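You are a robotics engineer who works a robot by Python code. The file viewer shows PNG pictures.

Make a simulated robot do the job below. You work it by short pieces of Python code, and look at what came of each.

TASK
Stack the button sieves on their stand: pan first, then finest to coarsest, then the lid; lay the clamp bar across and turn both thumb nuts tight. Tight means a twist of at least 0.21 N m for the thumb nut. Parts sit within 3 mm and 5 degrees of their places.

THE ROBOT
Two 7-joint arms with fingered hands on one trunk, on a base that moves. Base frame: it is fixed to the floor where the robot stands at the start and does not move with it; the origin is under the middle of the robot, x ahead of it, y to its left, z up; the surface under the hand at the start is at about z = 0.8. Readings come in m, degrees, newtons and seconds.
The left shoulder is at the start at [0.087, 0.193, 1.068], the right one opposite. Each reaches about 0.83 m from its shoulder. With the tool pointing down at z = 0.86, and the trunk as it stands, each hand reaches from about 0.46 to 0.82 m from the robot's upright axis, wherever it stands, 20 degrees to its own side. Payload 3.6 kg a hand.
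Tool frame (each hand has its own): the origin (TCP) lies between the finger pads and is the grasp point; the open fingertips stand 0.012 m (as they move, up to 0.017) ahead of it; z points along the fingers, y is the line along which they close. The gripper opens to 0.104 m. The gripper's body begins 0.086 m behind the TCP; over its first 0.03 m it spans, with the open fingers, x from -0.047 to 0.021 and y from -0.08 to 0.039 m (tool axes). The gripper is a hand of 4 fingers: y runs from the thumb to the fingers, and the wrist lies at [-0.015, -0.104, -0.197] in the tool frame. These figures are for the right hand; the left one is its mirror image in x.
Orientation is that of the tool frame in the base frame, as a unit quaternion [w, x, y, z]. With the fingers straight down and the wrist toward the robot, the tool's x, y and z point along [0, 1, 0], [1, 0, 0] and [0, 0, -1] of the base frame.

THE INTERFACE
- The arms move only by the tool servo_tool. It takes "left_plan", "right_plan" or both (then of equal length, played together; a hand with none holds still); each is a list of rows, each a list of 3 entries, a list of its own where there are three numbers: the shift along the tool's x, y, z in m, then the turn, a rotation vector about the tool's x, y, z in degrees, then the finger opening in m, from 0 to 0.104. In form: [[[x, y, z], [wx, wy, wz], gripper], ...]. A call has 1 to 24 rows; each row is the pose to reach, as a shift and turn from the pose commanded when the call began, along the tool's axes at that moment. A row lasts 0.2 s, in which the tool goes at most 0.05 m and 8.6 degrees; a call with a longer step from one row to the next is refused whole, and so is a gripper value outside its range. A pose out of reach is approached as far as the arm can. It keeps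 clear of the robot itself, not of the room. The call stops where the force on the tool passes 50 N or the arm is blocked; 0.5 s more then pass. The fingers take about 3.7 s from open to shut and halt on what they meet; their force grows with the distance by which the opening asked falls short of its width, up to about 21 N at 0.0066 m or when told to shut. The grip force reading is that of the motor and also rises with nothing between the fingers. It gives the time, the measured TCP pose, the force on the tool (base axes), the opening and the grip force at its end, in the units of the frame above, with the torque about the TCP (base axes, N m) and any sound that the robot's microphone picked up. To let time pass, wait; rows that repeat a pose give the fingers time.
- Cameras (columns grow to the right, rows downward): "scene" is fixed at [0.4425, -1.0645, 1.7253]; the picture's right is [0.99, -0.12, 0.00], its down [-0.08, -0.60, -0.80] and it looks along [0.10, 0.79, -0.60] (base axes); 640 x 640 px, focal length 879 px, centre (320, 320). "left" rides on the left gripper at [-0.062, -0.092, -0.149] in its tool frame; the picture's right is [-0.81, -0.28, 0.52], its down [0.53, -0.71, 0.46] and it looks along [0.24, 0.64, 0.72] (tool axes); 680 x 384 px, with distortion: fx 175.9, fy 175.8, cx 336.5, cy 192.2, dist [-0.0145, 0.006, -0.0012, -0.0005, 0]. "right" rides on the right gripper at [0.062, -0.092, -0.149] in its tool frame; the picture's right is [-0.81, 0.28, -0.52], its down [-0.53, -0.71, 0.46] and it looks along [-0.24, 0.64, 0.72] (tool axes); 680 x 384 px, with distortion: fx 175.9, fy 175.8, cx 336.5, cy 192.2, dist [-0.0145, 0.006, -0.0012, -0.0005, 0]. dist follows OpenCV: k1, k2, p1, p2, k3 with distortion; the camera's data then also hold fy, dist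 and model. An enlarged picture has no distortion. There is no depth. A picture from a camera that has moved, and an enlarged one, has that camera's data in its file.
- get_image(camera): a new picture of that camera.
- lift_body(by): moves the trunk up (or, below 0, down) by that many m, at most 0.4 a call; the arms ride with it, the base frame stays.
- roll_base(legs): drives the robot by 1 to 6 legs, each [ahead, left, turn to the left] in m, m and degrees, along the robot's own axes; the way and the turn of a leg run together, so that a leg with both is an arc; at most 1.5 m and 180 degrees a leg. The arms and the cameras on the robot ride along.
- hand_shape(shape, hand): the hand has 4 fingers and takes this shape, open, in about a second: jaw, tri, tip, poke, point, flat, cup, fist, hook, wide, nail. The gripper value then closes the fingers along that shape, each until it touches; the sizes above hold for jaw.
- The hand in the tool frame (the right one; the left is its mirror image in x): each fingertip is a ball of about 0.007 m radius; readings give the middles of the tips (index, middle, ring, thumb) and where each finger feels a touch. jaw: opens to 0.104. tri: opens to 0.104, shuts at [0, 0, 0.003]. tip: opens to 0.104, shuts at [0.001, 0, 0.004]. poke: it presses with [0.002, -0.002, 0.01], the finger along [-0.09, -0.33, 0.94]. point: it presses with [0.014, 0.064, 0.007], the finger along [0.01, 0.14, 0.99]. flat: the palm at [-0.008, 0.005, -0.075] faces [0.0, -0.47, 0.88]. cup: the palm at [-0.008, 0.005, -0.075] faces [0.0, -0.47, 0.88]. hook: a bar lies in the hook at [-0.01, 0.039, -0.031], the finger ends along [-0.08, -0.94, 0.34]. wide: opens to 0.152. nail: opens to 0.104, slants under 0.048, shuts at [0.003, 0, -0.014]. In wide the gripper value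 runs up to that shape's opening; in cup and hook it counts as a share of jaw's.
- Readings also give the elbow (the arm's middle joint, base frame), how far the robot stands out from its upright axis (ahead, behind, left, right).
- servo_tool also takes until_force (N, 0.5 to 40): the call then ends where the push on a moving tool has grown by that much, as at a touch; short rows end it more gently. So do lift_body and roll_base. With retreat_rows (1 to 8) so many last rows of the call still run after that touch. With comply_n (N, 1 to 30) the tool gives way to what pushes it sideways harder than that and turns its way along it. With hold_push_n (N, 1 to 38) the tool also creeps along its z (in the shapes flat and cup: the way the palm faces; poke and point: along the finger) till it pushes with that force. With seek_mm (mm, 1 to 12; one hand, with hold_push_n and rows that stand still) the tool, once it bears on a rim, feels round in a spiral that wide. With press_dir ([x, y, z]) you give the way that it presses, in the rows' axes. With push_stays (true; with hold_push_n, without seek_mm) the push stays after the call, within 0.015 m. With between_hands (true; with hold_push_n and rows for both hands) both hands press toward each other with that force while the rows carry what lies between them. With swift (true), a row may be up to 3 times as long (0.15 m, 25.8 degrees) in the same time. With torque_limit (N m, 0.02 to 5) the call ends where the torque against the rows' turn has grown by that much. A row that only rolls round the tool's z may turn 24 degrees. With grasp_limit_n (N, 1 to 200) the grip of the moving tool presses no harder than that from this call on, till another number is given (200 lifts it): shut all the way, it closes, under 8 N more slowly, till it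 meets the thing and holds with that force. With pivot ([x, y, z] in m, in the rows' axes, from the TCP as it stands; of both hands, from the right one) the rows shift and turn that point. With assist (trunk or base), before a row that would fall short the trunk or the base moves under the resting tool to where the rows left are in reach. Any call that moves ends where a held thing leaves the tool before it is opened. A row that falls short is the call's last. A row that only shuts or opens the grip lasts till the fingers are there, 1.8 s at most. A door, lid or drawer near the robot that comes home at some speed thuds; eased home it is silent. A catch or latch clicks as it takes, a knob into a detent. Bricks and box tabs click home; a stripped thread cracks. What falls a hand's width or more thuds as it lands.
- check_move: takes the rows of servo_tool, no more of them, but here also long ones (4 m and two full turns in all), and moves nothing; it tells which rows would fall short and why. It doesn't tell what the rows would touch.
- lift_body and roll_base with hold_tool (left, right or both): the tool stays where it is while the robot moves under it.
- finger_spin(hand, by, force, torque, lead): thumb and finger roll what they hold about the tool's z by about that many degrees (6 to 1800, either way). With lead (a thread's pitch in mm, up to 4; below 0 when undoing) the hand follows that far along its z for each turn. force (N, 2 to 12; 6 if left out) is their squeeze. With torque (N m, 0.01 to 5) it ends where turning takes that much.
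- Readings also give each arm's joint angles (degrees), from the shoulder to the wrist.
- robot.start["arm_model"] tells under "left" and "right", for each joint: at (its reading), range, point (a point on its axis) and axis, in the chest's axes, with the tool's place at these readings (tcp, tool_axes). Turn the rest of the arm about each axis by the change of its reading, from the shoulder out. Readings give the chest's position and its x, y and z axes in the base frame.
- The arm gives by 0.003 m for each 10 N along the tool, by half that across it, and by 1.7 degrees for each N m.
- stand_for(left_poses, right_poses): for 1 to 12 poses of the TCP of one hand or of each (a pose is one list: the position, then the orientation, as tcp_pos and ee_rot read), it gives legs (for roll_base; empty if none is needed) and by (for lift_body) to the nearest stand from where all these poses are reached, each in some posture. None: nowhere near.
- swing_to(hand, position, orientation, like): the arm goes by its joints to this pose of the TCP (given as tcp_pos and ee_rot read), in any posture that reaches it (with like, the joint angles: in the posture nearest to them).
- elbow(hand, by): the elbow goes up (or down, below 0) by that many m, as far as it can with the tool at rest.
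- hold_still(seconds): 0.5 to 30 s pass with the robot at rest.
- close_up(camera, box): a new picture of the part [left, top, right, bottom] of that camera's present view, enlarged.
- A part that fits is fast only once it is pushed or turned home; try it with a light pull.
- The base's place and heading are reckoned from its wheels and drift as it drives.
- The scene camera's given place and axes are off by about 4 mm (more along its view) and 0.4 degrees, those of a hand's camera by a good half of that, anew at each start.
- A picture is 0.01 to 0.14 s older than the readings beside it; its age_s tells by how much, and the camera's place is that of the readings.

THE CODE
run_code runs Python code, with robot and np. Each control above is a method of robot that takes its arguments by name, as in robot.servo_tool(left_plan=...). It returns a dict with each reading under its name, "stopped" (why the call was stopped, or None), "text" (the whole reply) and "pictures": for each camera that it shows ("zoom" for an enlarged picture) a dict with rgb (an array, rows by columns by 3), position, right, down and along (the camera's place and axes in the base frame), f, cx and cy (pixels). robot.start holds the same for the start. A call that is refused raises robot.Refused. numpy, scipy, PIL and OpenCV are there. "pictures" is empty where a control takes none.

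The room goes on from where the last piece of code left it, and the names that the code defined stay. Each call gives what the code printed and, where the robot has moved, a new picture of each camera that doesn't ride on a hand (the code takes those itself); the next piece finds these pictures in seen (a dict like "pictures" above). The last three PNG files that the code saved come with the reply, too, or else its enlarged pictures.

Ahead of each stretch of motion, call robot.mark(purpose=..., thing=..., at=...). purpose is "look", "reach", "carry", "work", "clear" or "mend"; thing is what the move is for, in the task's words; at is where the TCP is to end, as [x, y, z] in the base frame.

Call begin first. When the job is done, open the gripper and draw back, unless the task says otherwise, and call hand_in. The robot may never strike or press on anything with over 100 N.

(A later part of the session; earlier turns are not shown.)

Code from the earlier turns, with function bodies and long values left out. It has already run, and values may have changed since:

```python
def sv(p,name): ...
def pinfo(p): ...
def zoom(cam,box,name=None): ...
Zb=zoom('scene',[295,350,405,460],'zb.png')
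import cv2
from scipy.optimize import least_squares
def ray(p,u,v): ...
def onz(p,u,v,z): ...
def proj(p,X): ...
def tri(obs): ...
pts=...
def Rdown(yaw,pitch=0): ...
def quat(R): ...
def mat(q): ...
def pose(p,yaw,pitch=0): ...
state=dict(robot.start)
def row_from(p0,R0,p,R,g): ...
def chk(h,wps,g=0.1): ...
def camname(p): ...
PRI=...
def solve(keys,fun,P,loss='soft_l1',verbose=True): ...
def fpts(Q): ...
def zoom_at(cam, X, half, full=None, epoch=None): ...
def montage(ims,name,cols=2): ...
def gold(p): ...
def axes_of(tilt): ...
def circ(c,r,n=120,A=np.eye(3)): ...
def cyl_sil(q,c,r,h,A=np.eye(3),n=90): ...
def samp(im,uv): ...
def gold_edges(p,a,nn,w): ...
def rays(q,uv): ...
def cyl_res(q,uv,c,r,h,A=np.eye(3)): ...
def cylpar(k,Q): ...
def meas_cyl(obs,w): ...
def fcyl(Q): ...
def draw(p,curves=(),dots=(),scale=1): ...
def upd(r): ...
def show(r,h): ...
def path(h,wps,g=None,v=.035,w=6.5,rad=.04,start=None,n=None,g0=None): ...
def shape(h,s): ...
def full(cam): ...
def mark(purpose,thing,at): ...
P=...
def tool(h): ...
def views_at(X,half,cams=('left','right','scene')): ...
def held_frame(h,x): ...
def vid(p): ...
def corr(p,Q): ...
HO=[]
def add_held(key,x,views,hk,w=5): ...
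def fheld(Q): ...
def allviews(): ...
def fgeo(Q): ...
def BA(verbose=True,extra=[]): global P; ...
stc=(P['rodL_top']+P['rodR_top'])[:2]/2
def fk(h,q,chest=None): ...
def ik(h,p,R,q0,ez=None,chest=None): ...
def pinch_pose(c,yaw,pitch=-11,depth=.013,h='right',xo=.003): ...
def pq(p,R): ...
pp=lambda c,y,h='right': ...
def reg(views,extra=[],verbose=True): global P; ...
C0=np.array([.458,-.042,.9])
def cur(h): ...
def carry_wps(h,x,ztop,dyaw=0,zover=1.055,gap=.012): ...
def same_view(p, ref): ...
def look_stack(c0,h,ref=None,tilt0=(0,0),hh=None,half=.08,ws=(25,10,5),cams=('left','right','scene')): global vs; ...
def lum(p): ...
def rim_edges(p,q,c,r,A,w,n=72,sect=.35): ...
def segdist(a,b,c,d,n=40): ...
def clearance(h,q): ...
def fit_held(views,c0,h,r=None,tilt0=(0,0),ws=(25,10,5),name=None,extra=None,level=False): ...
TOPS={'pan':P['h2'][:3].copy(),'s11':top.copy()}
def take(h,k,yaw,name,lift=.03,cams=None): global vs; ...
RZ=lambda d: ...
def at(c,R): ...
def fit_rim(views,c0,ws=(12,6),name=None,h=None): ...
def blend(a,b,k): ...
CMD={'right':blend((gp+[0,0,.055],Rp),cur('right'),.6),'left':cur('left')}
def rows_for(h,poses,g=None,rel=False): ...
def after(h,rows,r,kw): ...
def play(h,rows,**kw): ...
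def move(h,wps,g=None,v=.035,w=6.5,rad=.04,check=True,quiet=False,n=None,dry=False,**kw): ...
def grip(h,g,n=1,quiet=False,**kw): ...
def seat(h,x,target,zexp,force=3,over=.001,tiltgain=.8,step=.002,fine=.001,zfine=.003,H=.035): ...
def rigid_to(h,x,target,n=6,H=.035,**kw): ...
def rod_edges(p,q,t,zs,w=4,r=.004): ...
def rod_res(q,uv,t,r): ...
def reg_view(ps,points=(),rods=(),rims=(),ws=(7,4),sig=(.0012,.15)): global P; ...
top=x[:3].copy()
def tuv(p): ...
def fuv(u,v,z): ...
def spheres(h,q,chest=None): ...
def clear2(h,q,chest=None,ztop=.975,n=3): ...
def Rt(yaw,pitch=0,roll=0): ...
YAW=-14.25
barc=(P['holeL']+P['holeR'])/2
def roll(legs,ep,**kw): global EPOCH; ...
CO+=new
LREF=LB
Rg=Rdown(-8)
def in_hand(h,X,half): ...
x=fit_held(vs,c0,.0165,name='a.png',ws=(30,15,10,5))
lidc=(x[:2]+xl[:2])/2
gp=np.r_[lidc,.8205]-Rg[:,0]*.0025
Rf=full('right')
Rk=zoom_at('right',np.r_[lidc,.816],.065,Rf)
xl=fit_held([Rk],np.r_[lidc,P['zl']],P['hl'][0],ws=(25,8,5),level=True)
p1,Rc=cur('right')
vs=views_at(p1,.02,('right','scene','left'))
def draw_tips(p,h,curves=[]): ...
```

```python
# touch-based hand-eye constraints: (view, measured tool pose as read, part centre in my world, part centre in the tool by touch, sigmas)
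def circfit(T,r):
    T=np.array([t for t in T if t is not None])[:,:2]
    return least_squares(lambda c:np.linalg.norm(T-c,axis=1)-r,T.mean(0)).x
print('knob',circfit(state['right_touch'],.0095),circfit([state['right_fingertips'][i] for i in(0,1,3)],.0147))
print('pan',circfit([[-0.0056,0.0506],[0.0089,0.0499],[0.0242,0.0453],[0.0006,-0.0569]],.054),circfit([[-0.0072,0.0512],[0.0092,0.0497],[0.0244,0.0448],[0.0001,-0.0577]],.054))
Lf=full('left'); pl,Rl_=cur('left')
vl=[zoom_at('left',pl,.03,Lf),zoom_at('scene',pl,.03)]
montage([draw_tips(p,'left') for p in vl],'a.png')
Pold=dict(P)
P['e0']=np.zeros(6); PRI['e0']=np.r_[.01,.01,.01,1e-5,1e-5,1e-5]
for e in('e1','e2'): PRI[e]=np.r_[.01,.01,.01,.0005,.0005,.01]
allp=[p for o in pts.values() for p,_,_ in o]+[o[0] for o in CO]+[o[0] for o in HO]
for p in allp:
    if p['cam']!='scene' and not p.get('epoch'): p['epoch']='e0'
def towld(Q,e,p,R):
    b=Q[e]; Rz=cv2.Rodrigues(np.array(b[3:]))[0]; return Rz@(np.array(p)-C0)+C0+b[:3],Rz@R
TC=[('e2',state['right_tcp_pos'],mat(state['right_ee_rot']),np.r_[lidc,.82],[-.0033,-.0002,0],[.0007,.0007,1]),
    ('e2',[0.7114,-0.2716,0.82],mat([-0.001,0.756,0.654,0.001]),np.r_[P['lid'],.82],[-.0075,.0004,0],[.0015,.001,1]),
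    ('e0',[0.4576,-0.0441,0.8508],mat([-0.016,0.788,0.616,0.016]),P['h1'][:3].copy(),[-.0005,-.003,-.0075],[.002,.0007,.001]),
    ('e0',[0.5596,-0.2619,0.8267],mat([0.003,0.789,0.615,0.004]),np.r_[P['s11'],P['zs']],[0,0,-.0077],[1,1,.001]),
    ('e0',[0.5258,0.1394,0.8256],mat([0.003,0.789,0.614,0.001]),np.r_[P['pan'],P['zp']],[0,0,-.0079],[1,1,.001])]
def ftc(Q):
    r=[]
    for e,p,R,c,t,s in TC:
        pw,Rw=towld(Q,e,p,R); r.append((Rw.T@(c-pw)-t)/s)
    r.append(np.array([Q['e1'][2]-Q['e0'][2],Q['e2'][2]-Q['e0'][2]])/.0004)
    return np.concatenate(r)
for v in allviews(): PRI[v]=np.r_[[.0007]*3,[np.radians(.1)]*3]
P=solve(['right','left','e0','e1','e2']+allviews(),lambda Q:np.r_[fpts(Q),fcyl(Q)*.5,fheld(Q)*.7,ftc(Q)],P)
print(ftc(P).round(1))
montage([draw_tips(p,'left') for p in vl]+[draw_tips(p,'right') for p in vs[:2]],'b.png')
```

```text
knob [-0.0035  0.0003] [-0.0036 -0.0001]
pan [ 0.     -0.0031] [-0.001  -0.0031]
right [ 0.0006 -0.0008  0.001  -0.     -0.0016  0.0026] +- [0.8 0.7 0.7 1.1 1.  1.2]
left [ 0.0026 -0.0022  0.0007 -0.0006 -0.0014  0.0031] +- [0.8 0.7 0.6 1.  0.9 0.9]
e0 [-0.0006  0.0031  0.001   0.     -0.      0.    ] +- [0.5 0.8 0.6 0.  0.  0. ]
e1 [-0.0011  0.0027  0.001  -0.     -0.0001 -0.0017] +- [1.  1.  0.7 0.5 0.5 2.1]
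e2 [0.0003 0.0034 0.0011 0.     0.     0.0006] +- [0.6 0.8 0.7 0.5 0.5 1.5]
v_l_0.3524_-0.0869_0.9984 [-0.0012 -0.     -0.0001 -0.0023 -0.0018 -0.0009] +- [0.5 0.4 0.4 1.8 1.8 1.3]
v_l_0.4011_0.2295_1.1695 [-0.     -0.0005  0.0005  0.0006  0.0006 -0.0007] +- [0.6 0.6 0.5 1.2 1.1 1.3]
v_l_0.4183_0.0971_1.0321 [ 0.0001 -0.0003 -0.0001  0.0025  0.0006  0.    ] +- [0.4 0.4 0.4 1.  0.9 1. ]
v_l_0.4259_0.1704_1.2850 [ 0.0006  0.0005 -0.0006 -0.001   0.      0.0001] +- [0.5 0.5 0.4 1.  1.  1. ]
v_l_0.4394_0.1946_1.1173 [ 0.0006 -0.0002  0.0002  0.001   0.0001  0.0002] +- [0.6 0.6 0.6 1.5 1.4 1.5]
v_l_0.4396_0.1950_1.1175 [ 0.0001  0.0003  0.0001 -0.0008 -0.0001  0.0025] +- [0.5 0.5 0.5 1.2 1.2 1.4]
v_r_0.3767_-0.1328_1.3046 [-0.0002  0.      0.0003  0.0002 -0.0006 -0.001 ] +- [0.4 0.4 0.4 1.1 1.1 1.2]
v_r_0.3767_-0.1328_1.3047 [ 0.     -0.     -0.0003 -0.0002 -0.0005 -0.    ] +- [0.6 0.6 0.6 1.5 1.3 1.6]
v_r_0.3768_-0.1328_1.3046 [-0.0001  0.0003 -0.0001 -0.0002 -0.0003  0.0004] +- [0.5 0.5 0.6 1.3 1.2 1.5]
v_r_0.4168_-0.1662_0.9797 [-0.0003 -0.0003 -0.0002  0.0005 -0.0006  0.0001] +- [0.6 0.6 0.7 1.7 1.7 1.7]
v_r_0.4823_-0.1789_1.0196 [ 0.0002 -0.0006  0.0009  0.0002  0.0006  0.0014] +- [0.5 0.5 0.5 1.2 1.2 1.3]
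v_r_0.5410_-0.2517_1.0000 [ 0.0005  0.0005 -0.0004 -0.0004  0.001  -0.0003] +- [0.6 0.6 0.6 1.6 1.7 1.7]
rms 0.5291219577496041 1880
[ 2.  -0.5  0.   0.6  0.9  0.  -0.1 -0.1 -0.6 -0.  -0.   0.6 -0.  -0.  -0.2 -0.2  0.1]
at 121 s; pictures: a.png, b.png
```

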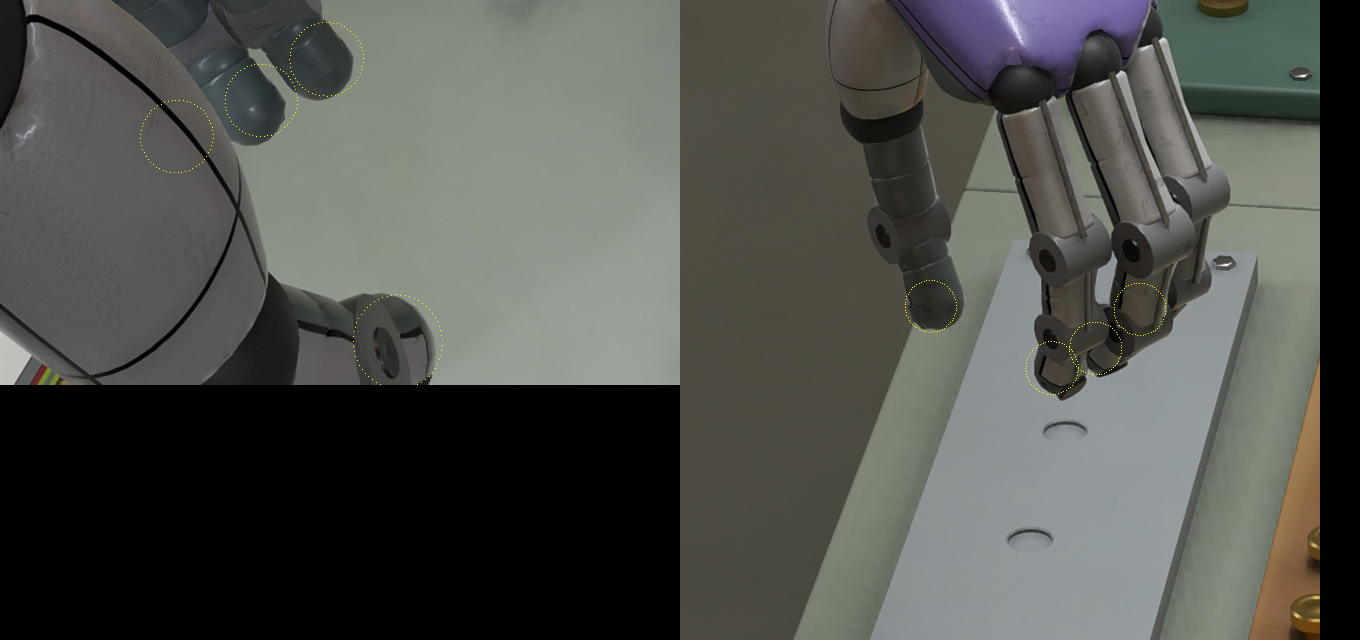

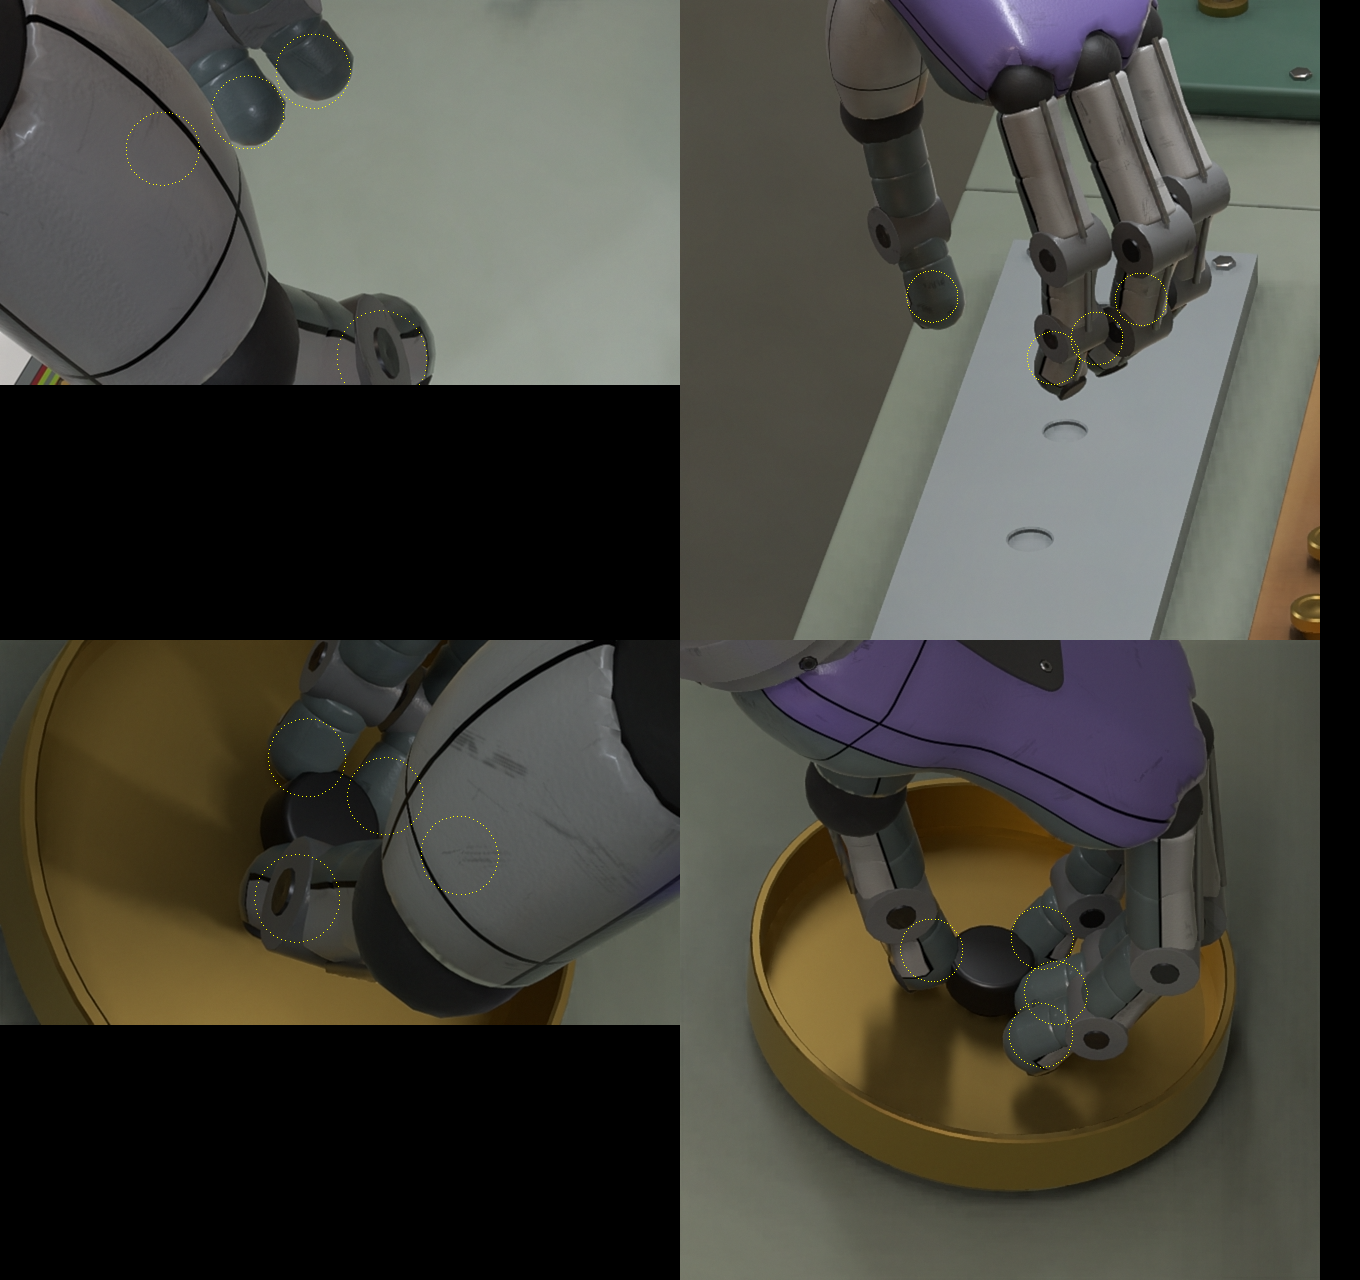

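```python
for h in CMD: CMD[h]=cur(h)
p0,Rc=cur('right'); gp=p0-Rc[:,0]*.005-[0,0,.0004]
mark('mend','lid',gp)
grip('right',.026,quiet=True)
play('right',rows_for('right',[((p0+gp)/2,Rc),(gp,Rc)]))
r=grip('right',0,n=3,grasp_limit_n=12)
T=state['right_touch']; F=np.array(state['right_fingertips'])
mid=(np.array(T[0])+T[3])/2; print('span',np.linalg.norm(np.array(T[0])-T[3]),mid)
if np.linalg.norm(np.array(T[0])-T[3])>.0172:
    mark('carry','lid',np.r_[top[:2],.972])
    r=move('right',[(gp+[0,0,.03],Rg)],v=.012)
    p1,Rc=cur('right'); c0=p1+Rc@[.002,0,-.001]
    vs=views_at(c0-[0,0,.008],.07,('right','scene','left')); same_view(vs[2],LREF)
    x=fit_held(vs,c0,.0165,name='a.png',ws=(30,15,10,5))
    print('in tool',Rc.T@(x[:3]-p1))
```

```text
measured - commanded mm [ 0.1 -0.3 -0.2] deg [ 0.    0.   -0.25]
  measured - commanded mm [ 0.3  0.9 -0.8] deg [0.09 0.08 0.  ]
  measured - commanded mm [ 0.2  0.2 -0. ] deg [-0.03 -0.03 -0.16]
stopped: None
  t: 124.9
  right_tcp_pos: [0.7083, -0.2874, 0.8207]
  right_ee_rot: [0.0, 0.757, 0.654, 0.001]
  right_contact_force: [-0.5, -1.1, -0.4]
  right_mean force: [-0.1, 0.17, 0.42]
  right_torque: [-0.02, 0.0, -0.03]
  right_finger_gap: 0.0065
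  right_grip_force: 7.8
  right_shape: wide
  right_fingertips: [[0.007, 0.0153, 0.0043], [-0.0111, 0.0054, 0.0042], [-0.027, 0.0053, -0.0007], [-0.0011, -0.013, 0.0028]]
  right_touch: [[0.0059, 0.0112, 0.0054], [-0.006, 0.0032, 0.0034], -, [0.0003, -0.0081, 0.004]]
  right_joint angles: [126.4, 42.2, -104.1, 68.0, -109.5, 49.5, -134.8]
  right_elbow: [0.3341, -0.3803, 1.0693]
  right joints allow a turn about the tool's z of: [70.0, -20.0]
  robot x, y, heading: [-0.0024, 0.0007, 0.0]
  chest position: [0.0664, -0.0014, 1.0806]
span 0.020144726357039452 [0.0031 0.0016 0.0047]
  measured - commanded mm [ 0.4  1.  -0.9] deg [ 0.16 -0.01  0.17]
stopped: None
  t: 126.4
  right_tcp_pos: [0.7084, -0.2869, 0.8501]
  right_ee_rot: [-0.001, 0.754, 0.657, 0.001]
  right_contact_force: [0.0, 0.3, -1.8]
  right_torque: [0.0, 0.06, 0.02]
  right_finger_gap: 0.0074
  right_grip_force: 11.6
  right_shape: wide
  right_fingertips: [[0.0063, 0.0157, 0.0044], [-0.0109, 0.0063, 0.0032], [-0.027, 0.0053, -0.0007], [0.0008, -0.0114, 0.0031]]
  right_touch: [[0.0064, 0.0114, 0.0052], [-0.0061, 0.0038, 0.0031], -, [0.0006, -0.0069, 0.0027]]
  right_joint angles: [129.1, 42.7, -102.8, 68.7, -107.5, 52.6, -137.3]
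  right_elbow: [0.3284, -0.3822, 1.0799]
  right joints allow a turn about the tool's z of: [70.0, -20.0]
  robot x, y, heading: [-0.0024, 0.0007, 0.0]
  chest position: [0.0665, -0.0014, 1.0805]
centre [ 0.7102 -0.2811  0.8503] bottom [ 0.7084 -0.2813  0.8153] tilt deg [-0.344   2.8463] res [(50, 15, 0.86), (52, 12, 0.27), (62, 16, 0.39)]
in tool [0.0024 0.0011 0.0009]
at 126 s; pictures: scene, a.png
```

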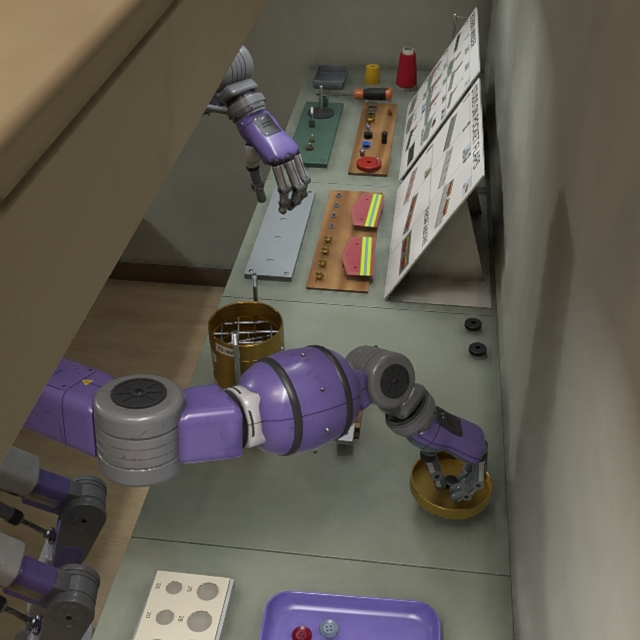

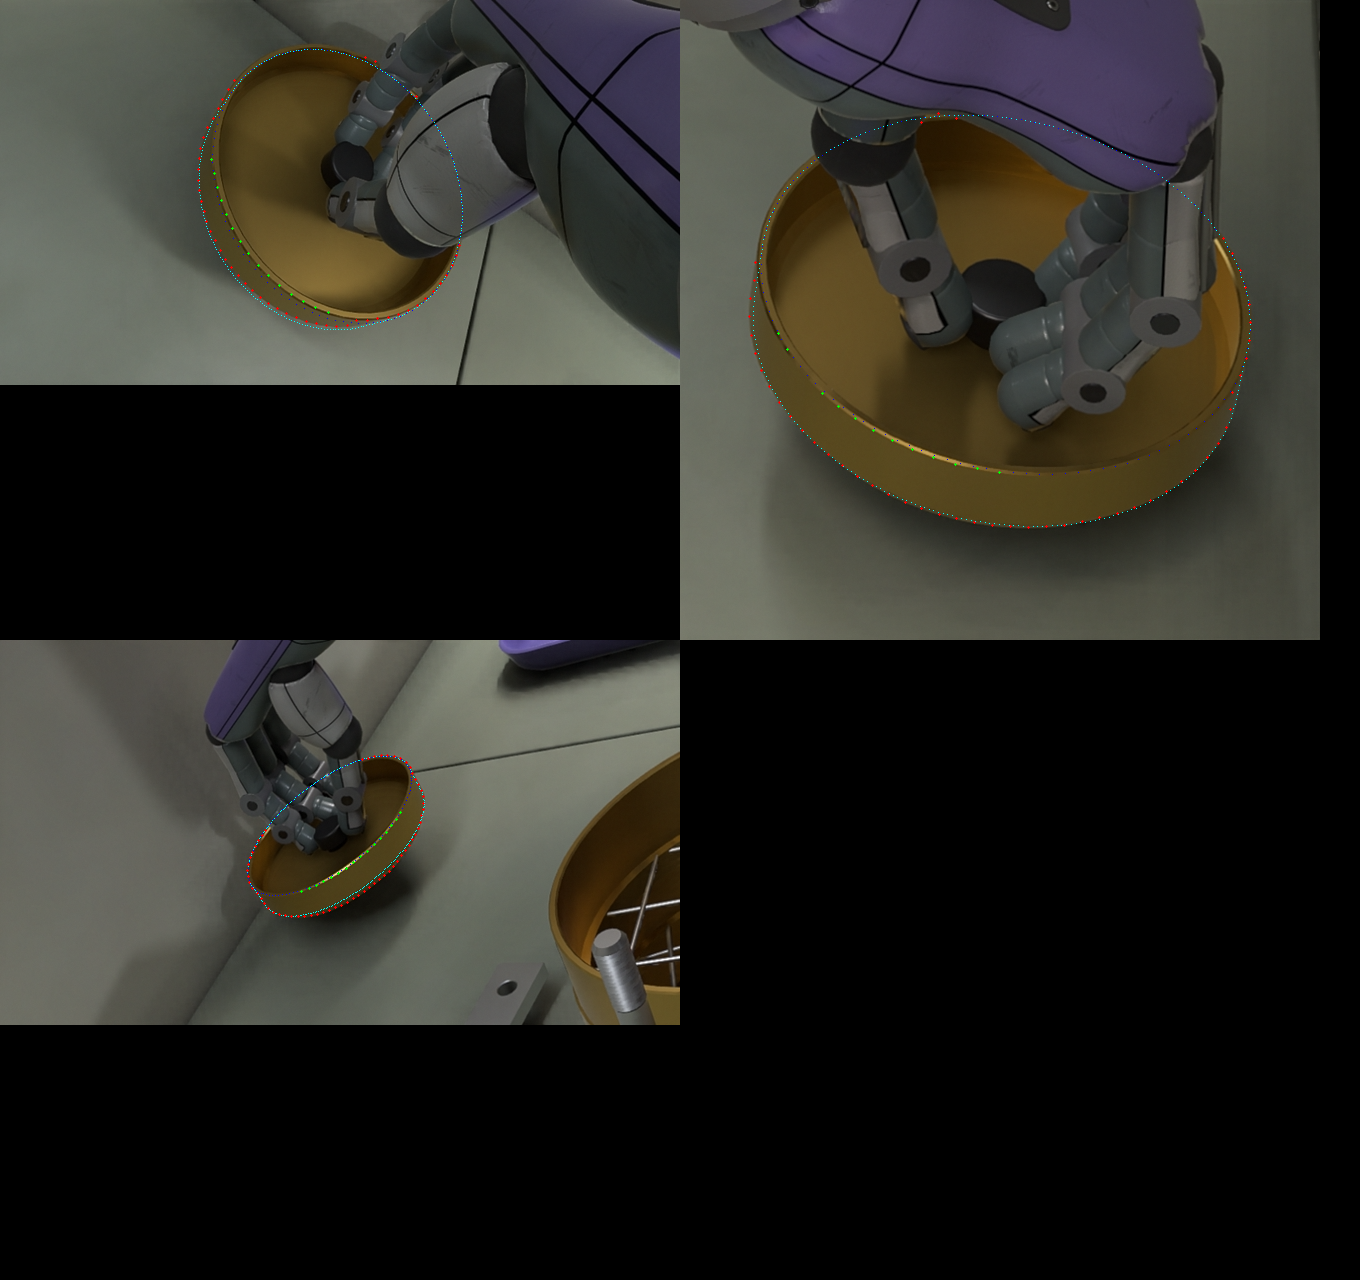

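```python
P['e2']=P['e2']+[0,0,-.0014,0,0,0]
PRI[vid(LREF)]=np.r_[[.002]*3,[np.radians(.15)]*3]; reg([LREF])
for h in CMD: CMD[h]=(CMD[h][0]-[0,0,.0014],CMD[h][1])
ct,Rl=held_frame('right',x)
wps=[at(np.r_[x[:2]-[.01,0],.93],Rl),at([.60,-.18,1.045],Rl),at(np.r_[top[:2],1.045],RZ(3)@Rl),at(top+[0,0,.023+.008],RZ(3)@Rl)]
mark('carry','lid',wps[-1][0]-[0,0,.015])
r=move('right',wps,rad=.025,v=.03)
p0,Rc=cur('right'); c0=p0+Rc@ct; print(c0,top)
x=look_stack(c0,'right',LREF,hh=.016,ws=(25,12,8,5),cams=('left','scene'),half=.07)
t2=fit_rim(vs,top)
print('in tool',Rc.T@(x[:3]-p0))
```

```text
v_l_0.4011_0.2295_1.1695 [-0.0008 -0.0013 -0.0004  0.0005  0.0008 -0.0007] +- [0.3 0.3 0.3 0.6 0.7 0.7]
rms 0.8967363688897104 22
  measured - commanded mm [-0.5 -0.3 -1.1] deg [-0.44  0.06 -0.09]
stopped: None
  t: 130.8
  right_tcp_pos: [0.4516, -0.0464, 0.9879]
  right_ee_rot: [0.015, 0.737, 0.676, 0.019]
  right_contact_force: [-0.1, -0.1, -1.6]
  right_torque: [-0.02, -0.01, -0.01]
  right_finger_gap: 0.0069
  right_grip_force: 12.2
  right_shape: wide
  right_fingertips: [[0.0069, 0.0161, 0.005], [-0.0109, 0.0063, 0.0032], [-0.027, 0.0053, -0.0007], [0.0011, -0.0115, 0.002]]
  right_touch: [[0.006, 0.0128, 0.0045], [-0.0057, 0.0053, 0.0037], -, [0.0016, -0.0069, 0.0039]]
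  right_joint angles: [150.6, 33.7, -92.5, 129.3, -104.7, 92.1, -80.0]
  right_elbow: [0.3306, -0.3413, 1.1884]
  right joints allow a turn about the tool's z of: [280.0, -70.0]
  robot x, y, heading: [-0.0024, 0.0007, 0.0]
  chest position: [0.0667, -0.0014, 1.0801]
[ 0.4531 -0.0407  0.9882] [ 0.4536 -0.0404  0.9583]
centre [ 0.4549 -0.0404  0.9886] bottom [ 0.4547 -0.0404  0.9536] tilt deg [-0.0237  0.3049] res [(40, 17, 0.23), (27, 24, 0.11)]
rim [ 0.4526 -0.04    0.9573] [(16, 11, -0.38), (11, 13, 0.46)]
in tool [ 0.0028  0.0028 -0.0008]
at 131 s; pictures: scene, a.png
```

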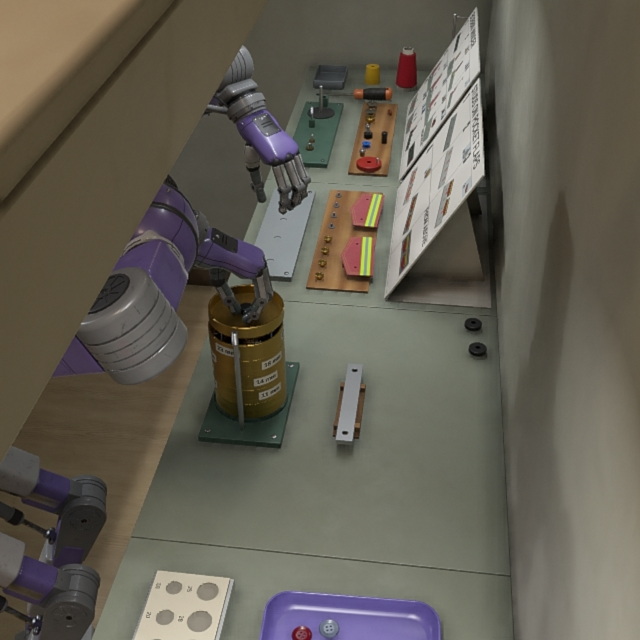

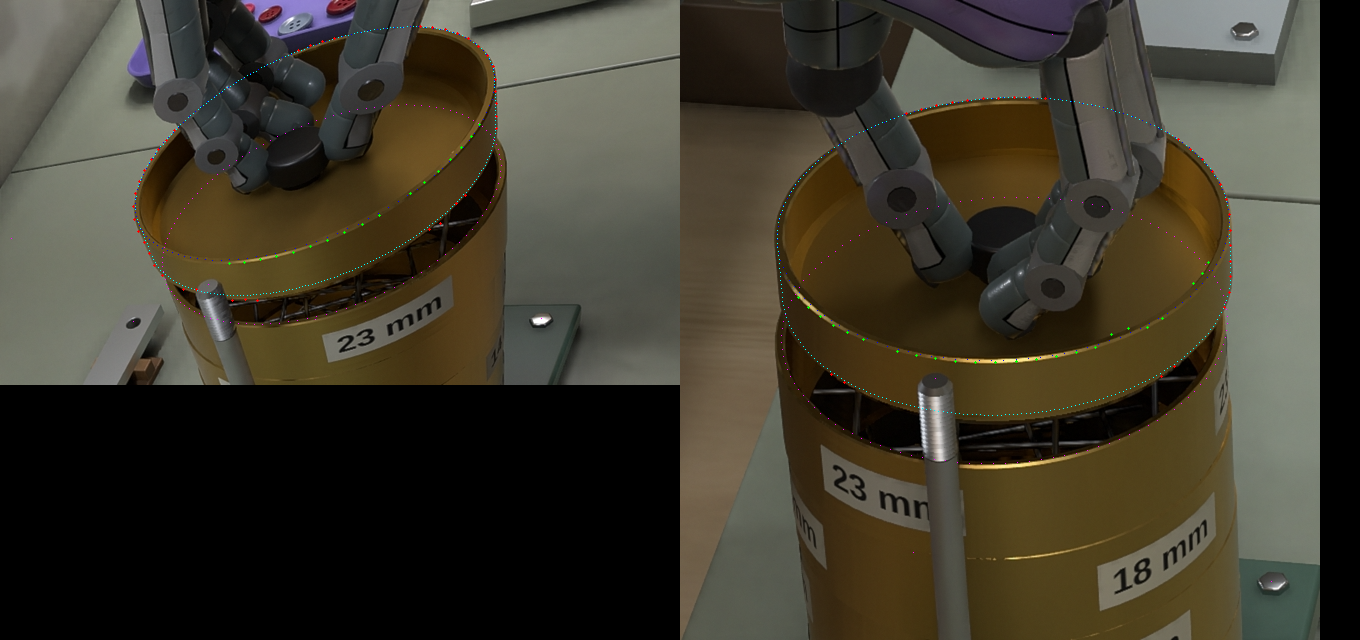

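```python
tgt=t2[:2]*.7+top[:2]*.3
c0=seat('right',x,tgt,.9576+.016,force=4,over=.0015,tiltgain=0,H=.023)
x=look_stack(c0,'right',LREF,hh=.016,ws=(15,8,5),cams=('left','scene'),half=.07)
```

```text
stopped: stopped in row 11 (right hand): the force on the tool changed by as much as was asked; the commanded pose now lies on the row's line, as far along as the tool got
  t: 133.5
  right_tcp_pos: [0.4491, -0.0462, 0.9729]
  right_ee_rot: [0.014, 0.737, 0.676, 0.019]
  right_contact_force: [0.6, -0.9, 0.7]
  right_torque: [0.01, 0.01, 0.01]
  right_finger_gap: 0.0066
  right_grip_force: 12.2
  right_shape: wide
  right_fingertips: [[0.0069, 0.0161, 0.005], [-0.0117, 0.0067, 0.0036], [-0.027, 0.0053, -0.0007], [0.0011, -0.0115, 0.002]]
  right_touch: [[0.0058, 0.0119, 0.0045], [-0.005, 0.0048, 0.0047], -, [0.0021, -0.007, 0.0038]]
  right_joint angles: [149.0, 33.7, -93.7, 130.8, -107.0, 91.9, -78.2]
  right_elbow: [0.3358, -0.3435, 1.1831]
  right joints allow a turn about the tool's z of: [280.0, -70.0]
  robot x, y, heading: [-0.0024, 0.0007, 0.0]
  chest position: [0.0665, -0.0014, 1.0801]
  stopped in row 11 (right hand): the force on the tool changed by as much as was asked; the commanded pose now lies on the row's line, as far along as the tool got
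part by hand [ 0.4524 -0.0402  0.9736]
centre [ 0.4531 -0.0403  0.9738] bottom [ 0.4528 -0.0403  0.9388] tilt deg [-0.0766  0.5583] res [(32, 17, 0.35), (23, 16, 0.06)]
at 134 s; pictures: scene, a.png
```

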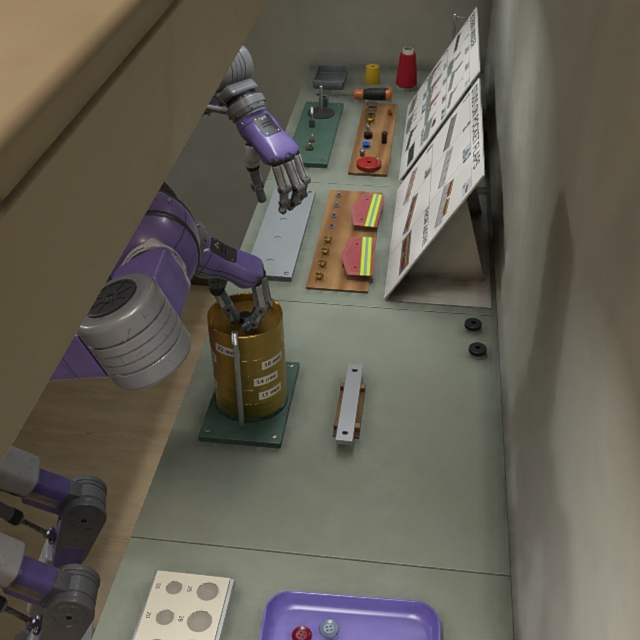

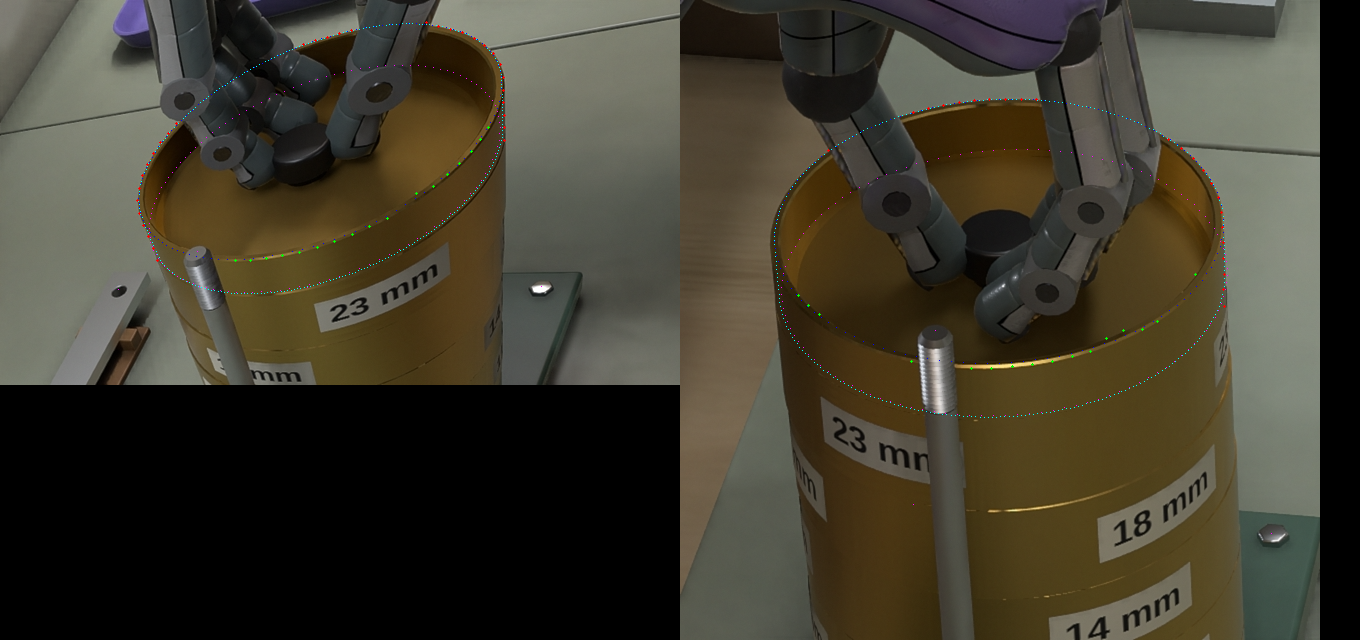

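```python
TOPS['lid']=x[:3].copy(); top=x[:3].copy()
q=corr(Zb,P)
for uv in [(310,79),(395,84),(240,523),(334,529)]: print('top corner',tuv(onz(q,*uv,.8235)))
for z in(.8145,.8155,.8165): print(z,tuv(onz(q,238,545,z)),tuv(onz(q,332,552,z)))
print('post',tuv(onz(q,227,436,.8195)),tuv(onz(q,378,449,.8195)),tuv(onz(q,230,415,.8195)),tuv(onz(q,264,208,.8195)),'base',tuv(onz(q,220,506,.7995)),tuv(onz(q,374,517,.7995)),tuv(onz(q,221,493,.8035)))
q0=np.array(state['right_joint angles'])
tips=np.array([[.006,.017,.0045],[-.011,.017,.004],[-.027,.017,0],[0,-.017,.003]])
for pit,rol in [(2,20),(2,25),(3,20),(4,15),(4,20),(4,25),(6,12),(6,18),(8,10)]:
    R=Rt(YAW,pit,rol); mid=(tips[0]+tips[3])/2; p=barc-[0,0,.0045]-R@mid
    q,e,el=ik('right',p,R,q0,ez=1.1); print(pit,rol,q,e,clear2('right',q),'tip heights',((tips-mid)@R.T)[:,2].round(4))
    R2=Rt(YAW,-2.5,rol); print('    ',chk('right',[(np.r_[stc,1.03],Rdown(YAW)),(p+[0,0,.2],R),(p,R),(p+[0,0,.2],R),(np.r_[stc,1.03],R2),(np.r_[stc,.982],R2)],g=.03).split('\n')[0])
```

```text
top corner [0.1424 0.0875 0.8235]
top corner [0.1659 0.0882 0.8235]
top corner [ 0.143  -0.088   0.8235]
top corner [ 0.1665 -0.0871  0.8235]
0.8145 [ 0.1424 -0.0867  0.8145] [ 0.166  -0.0862  0.8145]
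0.8155 [ 0.1425 -0.0877  0.8155] [ 0.1661 -0.0872  0.8155]
0.8165 [ 0.1426 -0.0887  0.8165] [ 0.1662 -0.0882  0.8165]
post [ 0.1357 -0.053   0.8195] [ 0.1744 -0.053   0.8195] [ 0.1355 -0.0452  0.8195] [0.1353 0.0364 0.8195] base [ 0.1346 -0.0581  0.7995] [ 0.1742 -0.0571  0.7995] [ 0.1347 -0.0574  0.8035]
2 20 [ 134.   39. -114.  105. -127.   51.  -75.] 0.0 [(0.002, 'cam', 'stack'), (0.01, 'fore0.00', 'rodR'), (0.014, 'fore0.00', 'stack')] tip heights [-0.0002 -0.0056 -0.0073  0.0002]
     every row is in reach
2 25 [ 134.   41. -117.  106. -130.   45.  -71.] 0.0 [(-0.006, 'cam', 'stack'), (0.015, 'fore0.00', 'rodR'), (0.02, 'fore0.00', 'stack')] tip heights [ 0.0001 -0.0067 -0.0098 -0.0001]
     every row is in reach
3 20 [ 134.   39. -114.  104. -126.   51.  -77.] 0.0 [(0.003, 'cam', 'stack'), (0.015, 'fore0.00', 'rodR'), (0.017, 'fore0.00', 'stack')] tip heights [-0.0005 -0.0059 -0.0076  0.0005]
     every row is in reach
4 15 [ 133.   36. -112.  102. -122.   56.  -82.] 0.0 [(-0.0, 'cam', 'stack'), (0.007, 'fore0.00', 'stack'), (0.012, 'neck', 'stack')] tip heights [-0.0011 -0.005  -0.0053  0.0011]
     every row is in reach
4 20 [ 134.   39. -114.  103. -124.   50.  -79.] 0.0 [(0.005, 'cam', 'stack'), (0.02, 'fore0.00', 'rodR'), (0.021, 'fore0.00', 'stack')] tip heights [-0.0008 -0.0061 -0.0079  0.0008]
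     every row is in reach
4 25 [ 134.   41. -116.  104. -126.   44.  -75.] 0.0 [(0.004, 'cam', 'stack'), (0.024, 'fore0.00', 'rodR'), (0.028, 'fore0.00', 'stack')] tip heights [-0.0005 -0.0072 -0.0104  0.0005]
     every row is in reach
6 12 [ 133.   35. -110.   99. -118.   59.  -87.] 0.0 [(0.014, 'cam', 'stack'), (0.019, 'fore0.00', 'stack'), (0.021, 'neck', 'stack')] tip heights [-0.0018 -0.0049 -0.0043  0.0018]
     every row is in reach
6 18 [ 134.   38. -112.  101. -119.   52.  -83.] 0.0 [(0.017, 'cam', 'stack'), (0.026, 'fore0.00', 'stack'), (0.028, 'fore0.00', 'rodR')] tip heights [-0.0015 -0.0063 -0.0074  0.0015]
     every row is in reach
8 10 [ 133.   33. -109.   97. -114.   61.  -90.] 0.0 [(0.019, 'neck', 'stack'), (0.02, 'cam', 'stack'), (0.021, 'fore0.00', 'stack')] tip heights [-0.0025 -0.005  -0.0039  0.0025]
     every row is in reach
at 134 s; pictures: scene
```

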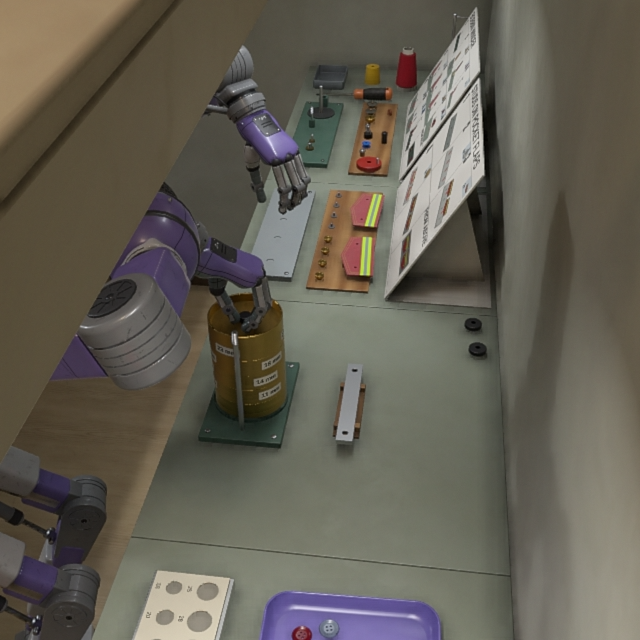

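```python
Rb_=Rt(YAW,6.5,8); mid=(tips[0]+tips[3])/2
gp=fuv(.1544+.003,.001,.8197)-Rb_@mid
p0,Rc=cur('right')
mark('clear','lid',p0+[0,0,.05])
grip('right',.04,quiet=True)
mark('reach','clamp bar',gp)
r=move('right',[(np.r_[p0[:2],1.025],Rc),(np.r_[gp[:2]+[.004,0],1.0],Rb_),(gp+[0,0,.035],Rb_)],rad=.04,v=.03)
print(clear2('right',state['right_joint angles']))
x=look_stack(top,'right',LREF,hh=.016,ws=(8,5),cams=('left',),half=.07)
Lf=full('left'); a=zoom_at('left',fuv(.08,0,.96),.11,Lf); same_view(a,LREF)
b=zoom_at('right',barc,.07,full('right')); c=zoom_at('scene',barc+[0,0,.02],.06)
def bar_pts(c,R,n=40):
    L,W,T=.08775,.01175,.008; s=np.linspace(-1,1,n)[:,None]
    E=[np.array([a,0,z])+s*[0,L,0] for a in(-W,W) for z in(0,-T)]+[np.array([0,b,z])+s[::4]*[W,0,0] for b in(-L,L) for z in(0,-T)]
    E+=[circ([0,b,0],.0048,24) for b in(-.0716,.0716)]
    return np.vstack(E)@R.T+c
Rtab=RZ(YAW); bc=fuv(.1544,0,.8237)
montage([a['rgb']]+[draw_tips(p,'right',[(proj(corr(p,P),bar_pts(bc,Rtab)),'red')]) for p in (b,c)],'b.png')
```

```text
measured - commanded mm [-1.1  0.3  1.5] deg [0. 0. 0.]
  measured - commanded mm [ 1.  -0.9  0.6] deg [-0.24 -0.14 -0.11]
stopped: None
  t: 138.7
  right_tcp_pos: [0.6067, -0.0852, 0.8589]
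  right_ee_rot: [-0.085, 0.785, 0.614, 0.02]
  right_contact_force: [-0.7, 0.5, -0.6]
  right_torque: [0.03, 0.0, -0.01]
  right_finger_gap: 0.0397
  right_grip_force: 0.0
  right_shape: wide
  right_fingertips: [[0.0054, 0.0275, 0.0034], [-0.0111, 0.0271, 0.004], [-0.0262, 0.0274, -0.0002], [0.0, -0.0274, 0.0031]]
  right_joint angles: [130.5, 34.1, -99.7, 96.7, -115.4, 70.5, -94.7]
  right_elbow: [0.3523, -0.3458, 1.0936]
  right joints allow a turn about the tool's z of: [100.0, -50.0]
  robot x, y, heading: [-0.0024, 0.0007, 0.0]
  chest position: [0.0663, -0.0014, 1.0809]
[(0.036, 'flange', 'stack'), (0.039, 'neck', 'stack'), (0.045, 'cam', 'stack')]
centre [ 0.4528 -0.0387  0.9751] bottom [ 0.4526 -0.0384  0.9401] tilt deg [0.4852 0.3739] res [(51, 17, 0.12)]
at 139 s; pictures: scene, a.png, b.png
```

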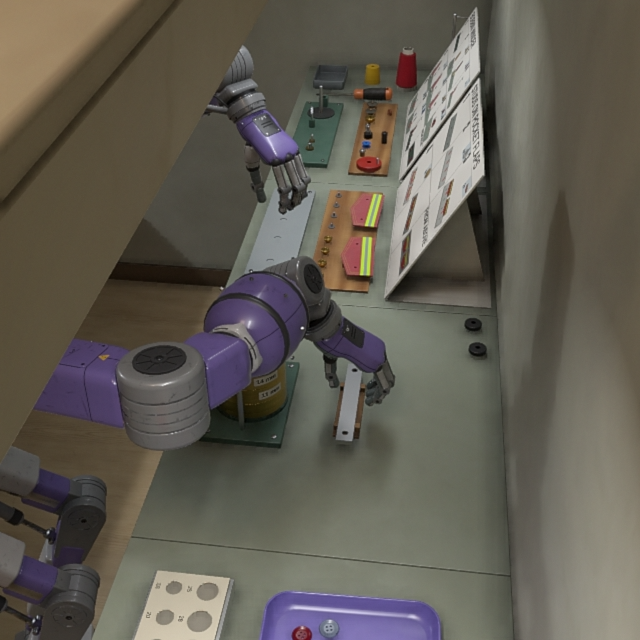

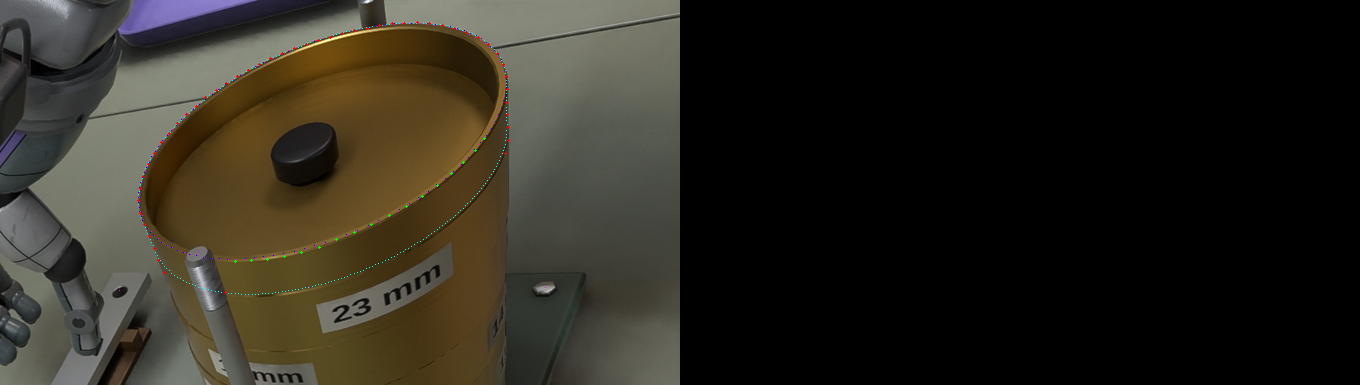

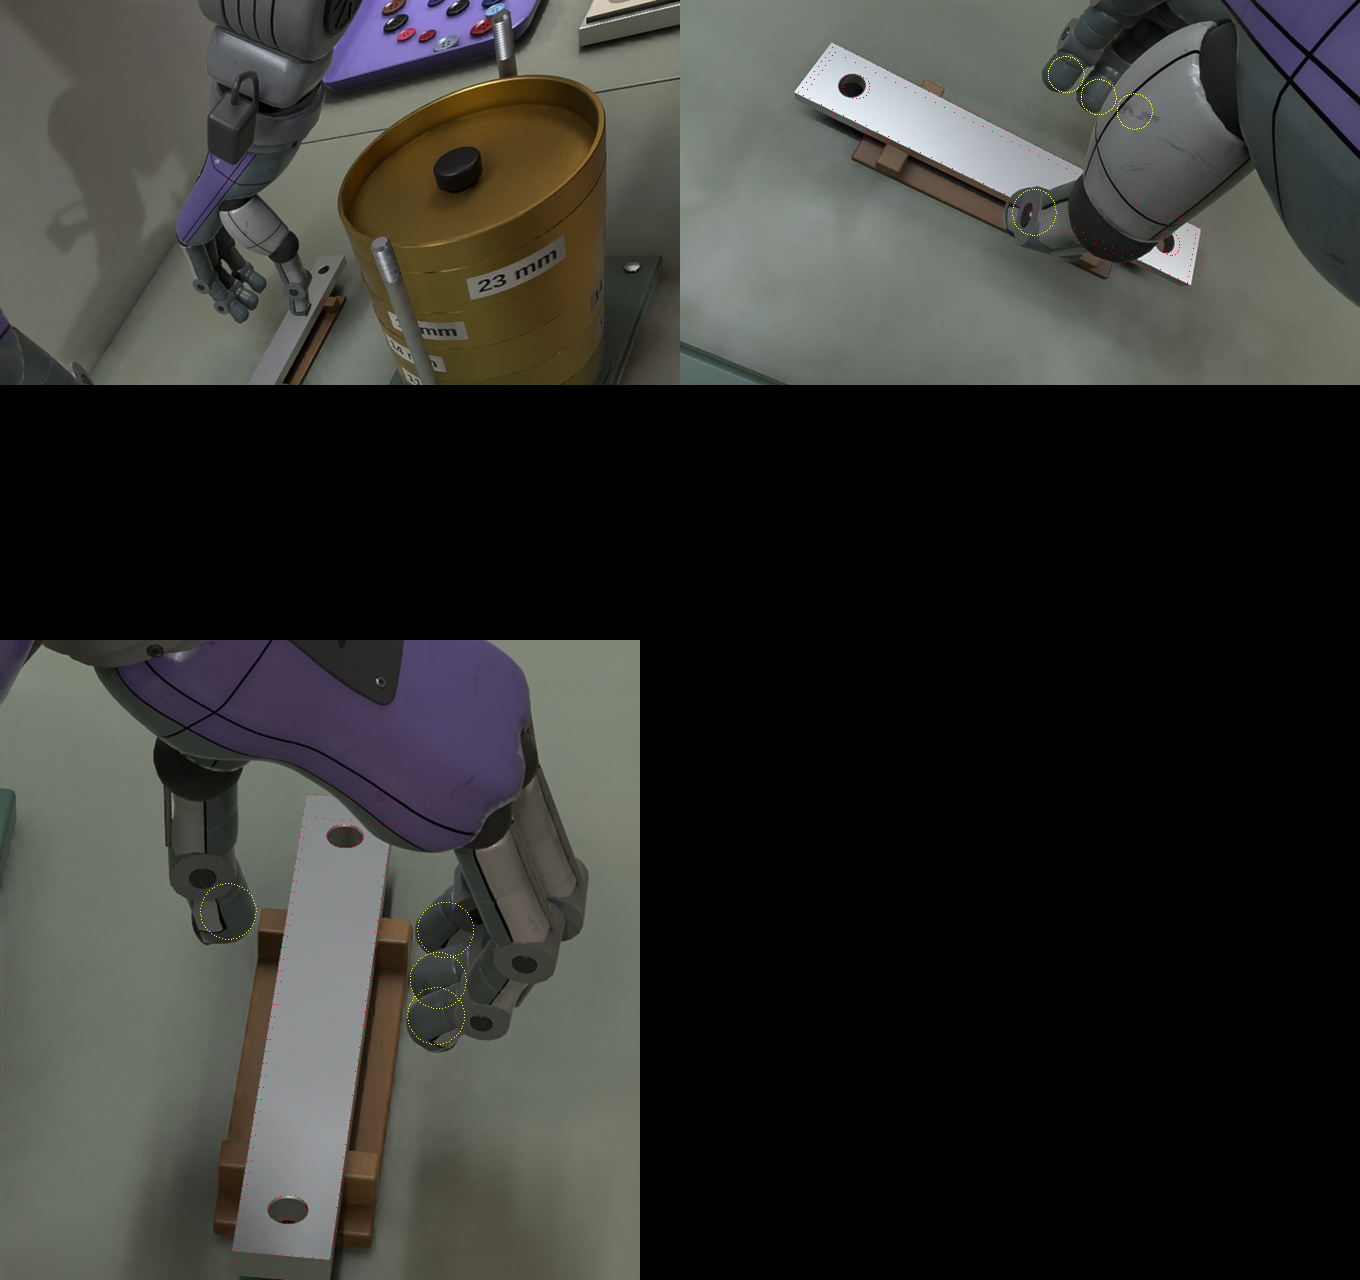

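```python
mark('reach','clamp bar',gp)
r=move('right',[(gp,Rb_)],v=.006,until_force=4,quiet=True)
print(gp,cur('right')[0],state['right_contact_force'],clear2('right',state['right_joint angles']))
p1,Rc=cur('right'); print('tips',tuv(p1+np.array(state['right_fingertips'])@Rc.T))
assert not r['stopped']
r=grip('right',0,n=3,grasp_limit_n=14)
p1,Rc=cur('right'); print('touch',[tuv(p1+Rc@t) for t in state['right_touch'] if t])
def bar_views(c,half=.07):
    Lf=full('left'); a=zoom_at('left',c,half,Lf); same_view(a,LREF)
    return [a,zoom_at('right',c,half,full('right')),zoom_at('scene',c,half*.9)]
vs=bar_views(bc)
montage([draw(p,[(proj(corr(p,P),bar_pts(bc,Rtab)),'red')]) for p in vs],'b.png')
```

```text
measured - commanded mm [0.6 0.3 1.1] deg [-0.24 -0.14 -0.11]
[ 0.6059 -0.0809  0.823 ] [ 0.6066 -0.0805  0.8241] [0.4, 0.6, -1.0] [(0.019, 'cam', 'stack'), (0.019, 'fore0.00', 'stack'), (0.02, 'neck', 'stack')]
tips [[ 0.1853  0.0042  0.8185]
 [ 0.1848 -0.0121  0.8157]
 [ 0.1856 -0.0276  0.8177]
 [ 0.1308 -0.0019  0.824 ]]
  measured - commanded mm [0.6 0.  0.9] deg [-0.16 -0.09 -0.07]
stopped: None
  t: 142.6
  right_tcp_pos: [0.6065, -0.0842, 0.8246]
  right_ee_rot: [-0.085, 0.785, 0.614, 0.02]
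  right_contact_force: [0.1, -0.7, 0.7]
  right_mean force: [0.12, 0.02, 0.06]
  right_torque: [0.0, -0.03, -0.01]
  right_finger_gap: 0.0201
  right_grip_force: 14.1
  right_shape: wide
  right_fingertips: [[0.0055, 0.0169, 0.0039], [-0.0107, 0.017, 0.0033], [-0.0276, 0.0148, 0.0009], [0.0009, -0.0166, 0.0031]]
  right_touch: [[0.0064, 0.0125, 0.004], [-0.0108, 0.0112, 0.0035], [-0.0271, 0.0104, 0.0012], [0.0009, -0.0123, 0.002]]
  right_joint angles: [127.0, 33.8, -101.2, 96.4, -119.4, 68.0, -92.6]
  right_elbow: [0.3567, -0.3451, 1.0777]
  right joints allow a turn about the tool's z of: [100.0, -50.0]
  robot x, y, heading: [-0.0024, 0.0007, 0.0]
  chest position: [0.0664, -0.0014, 1.0809]
touch [array([0.1706, 0.0049, 0.8198]), array([ 0.1693, -0.0122,  0.8181]), array([ 0.1688, -0.0287,  0.8183]), array([ 0.1462, -0.0011,  0.8238])]
at 143 s; pictures: scene, b.png
```

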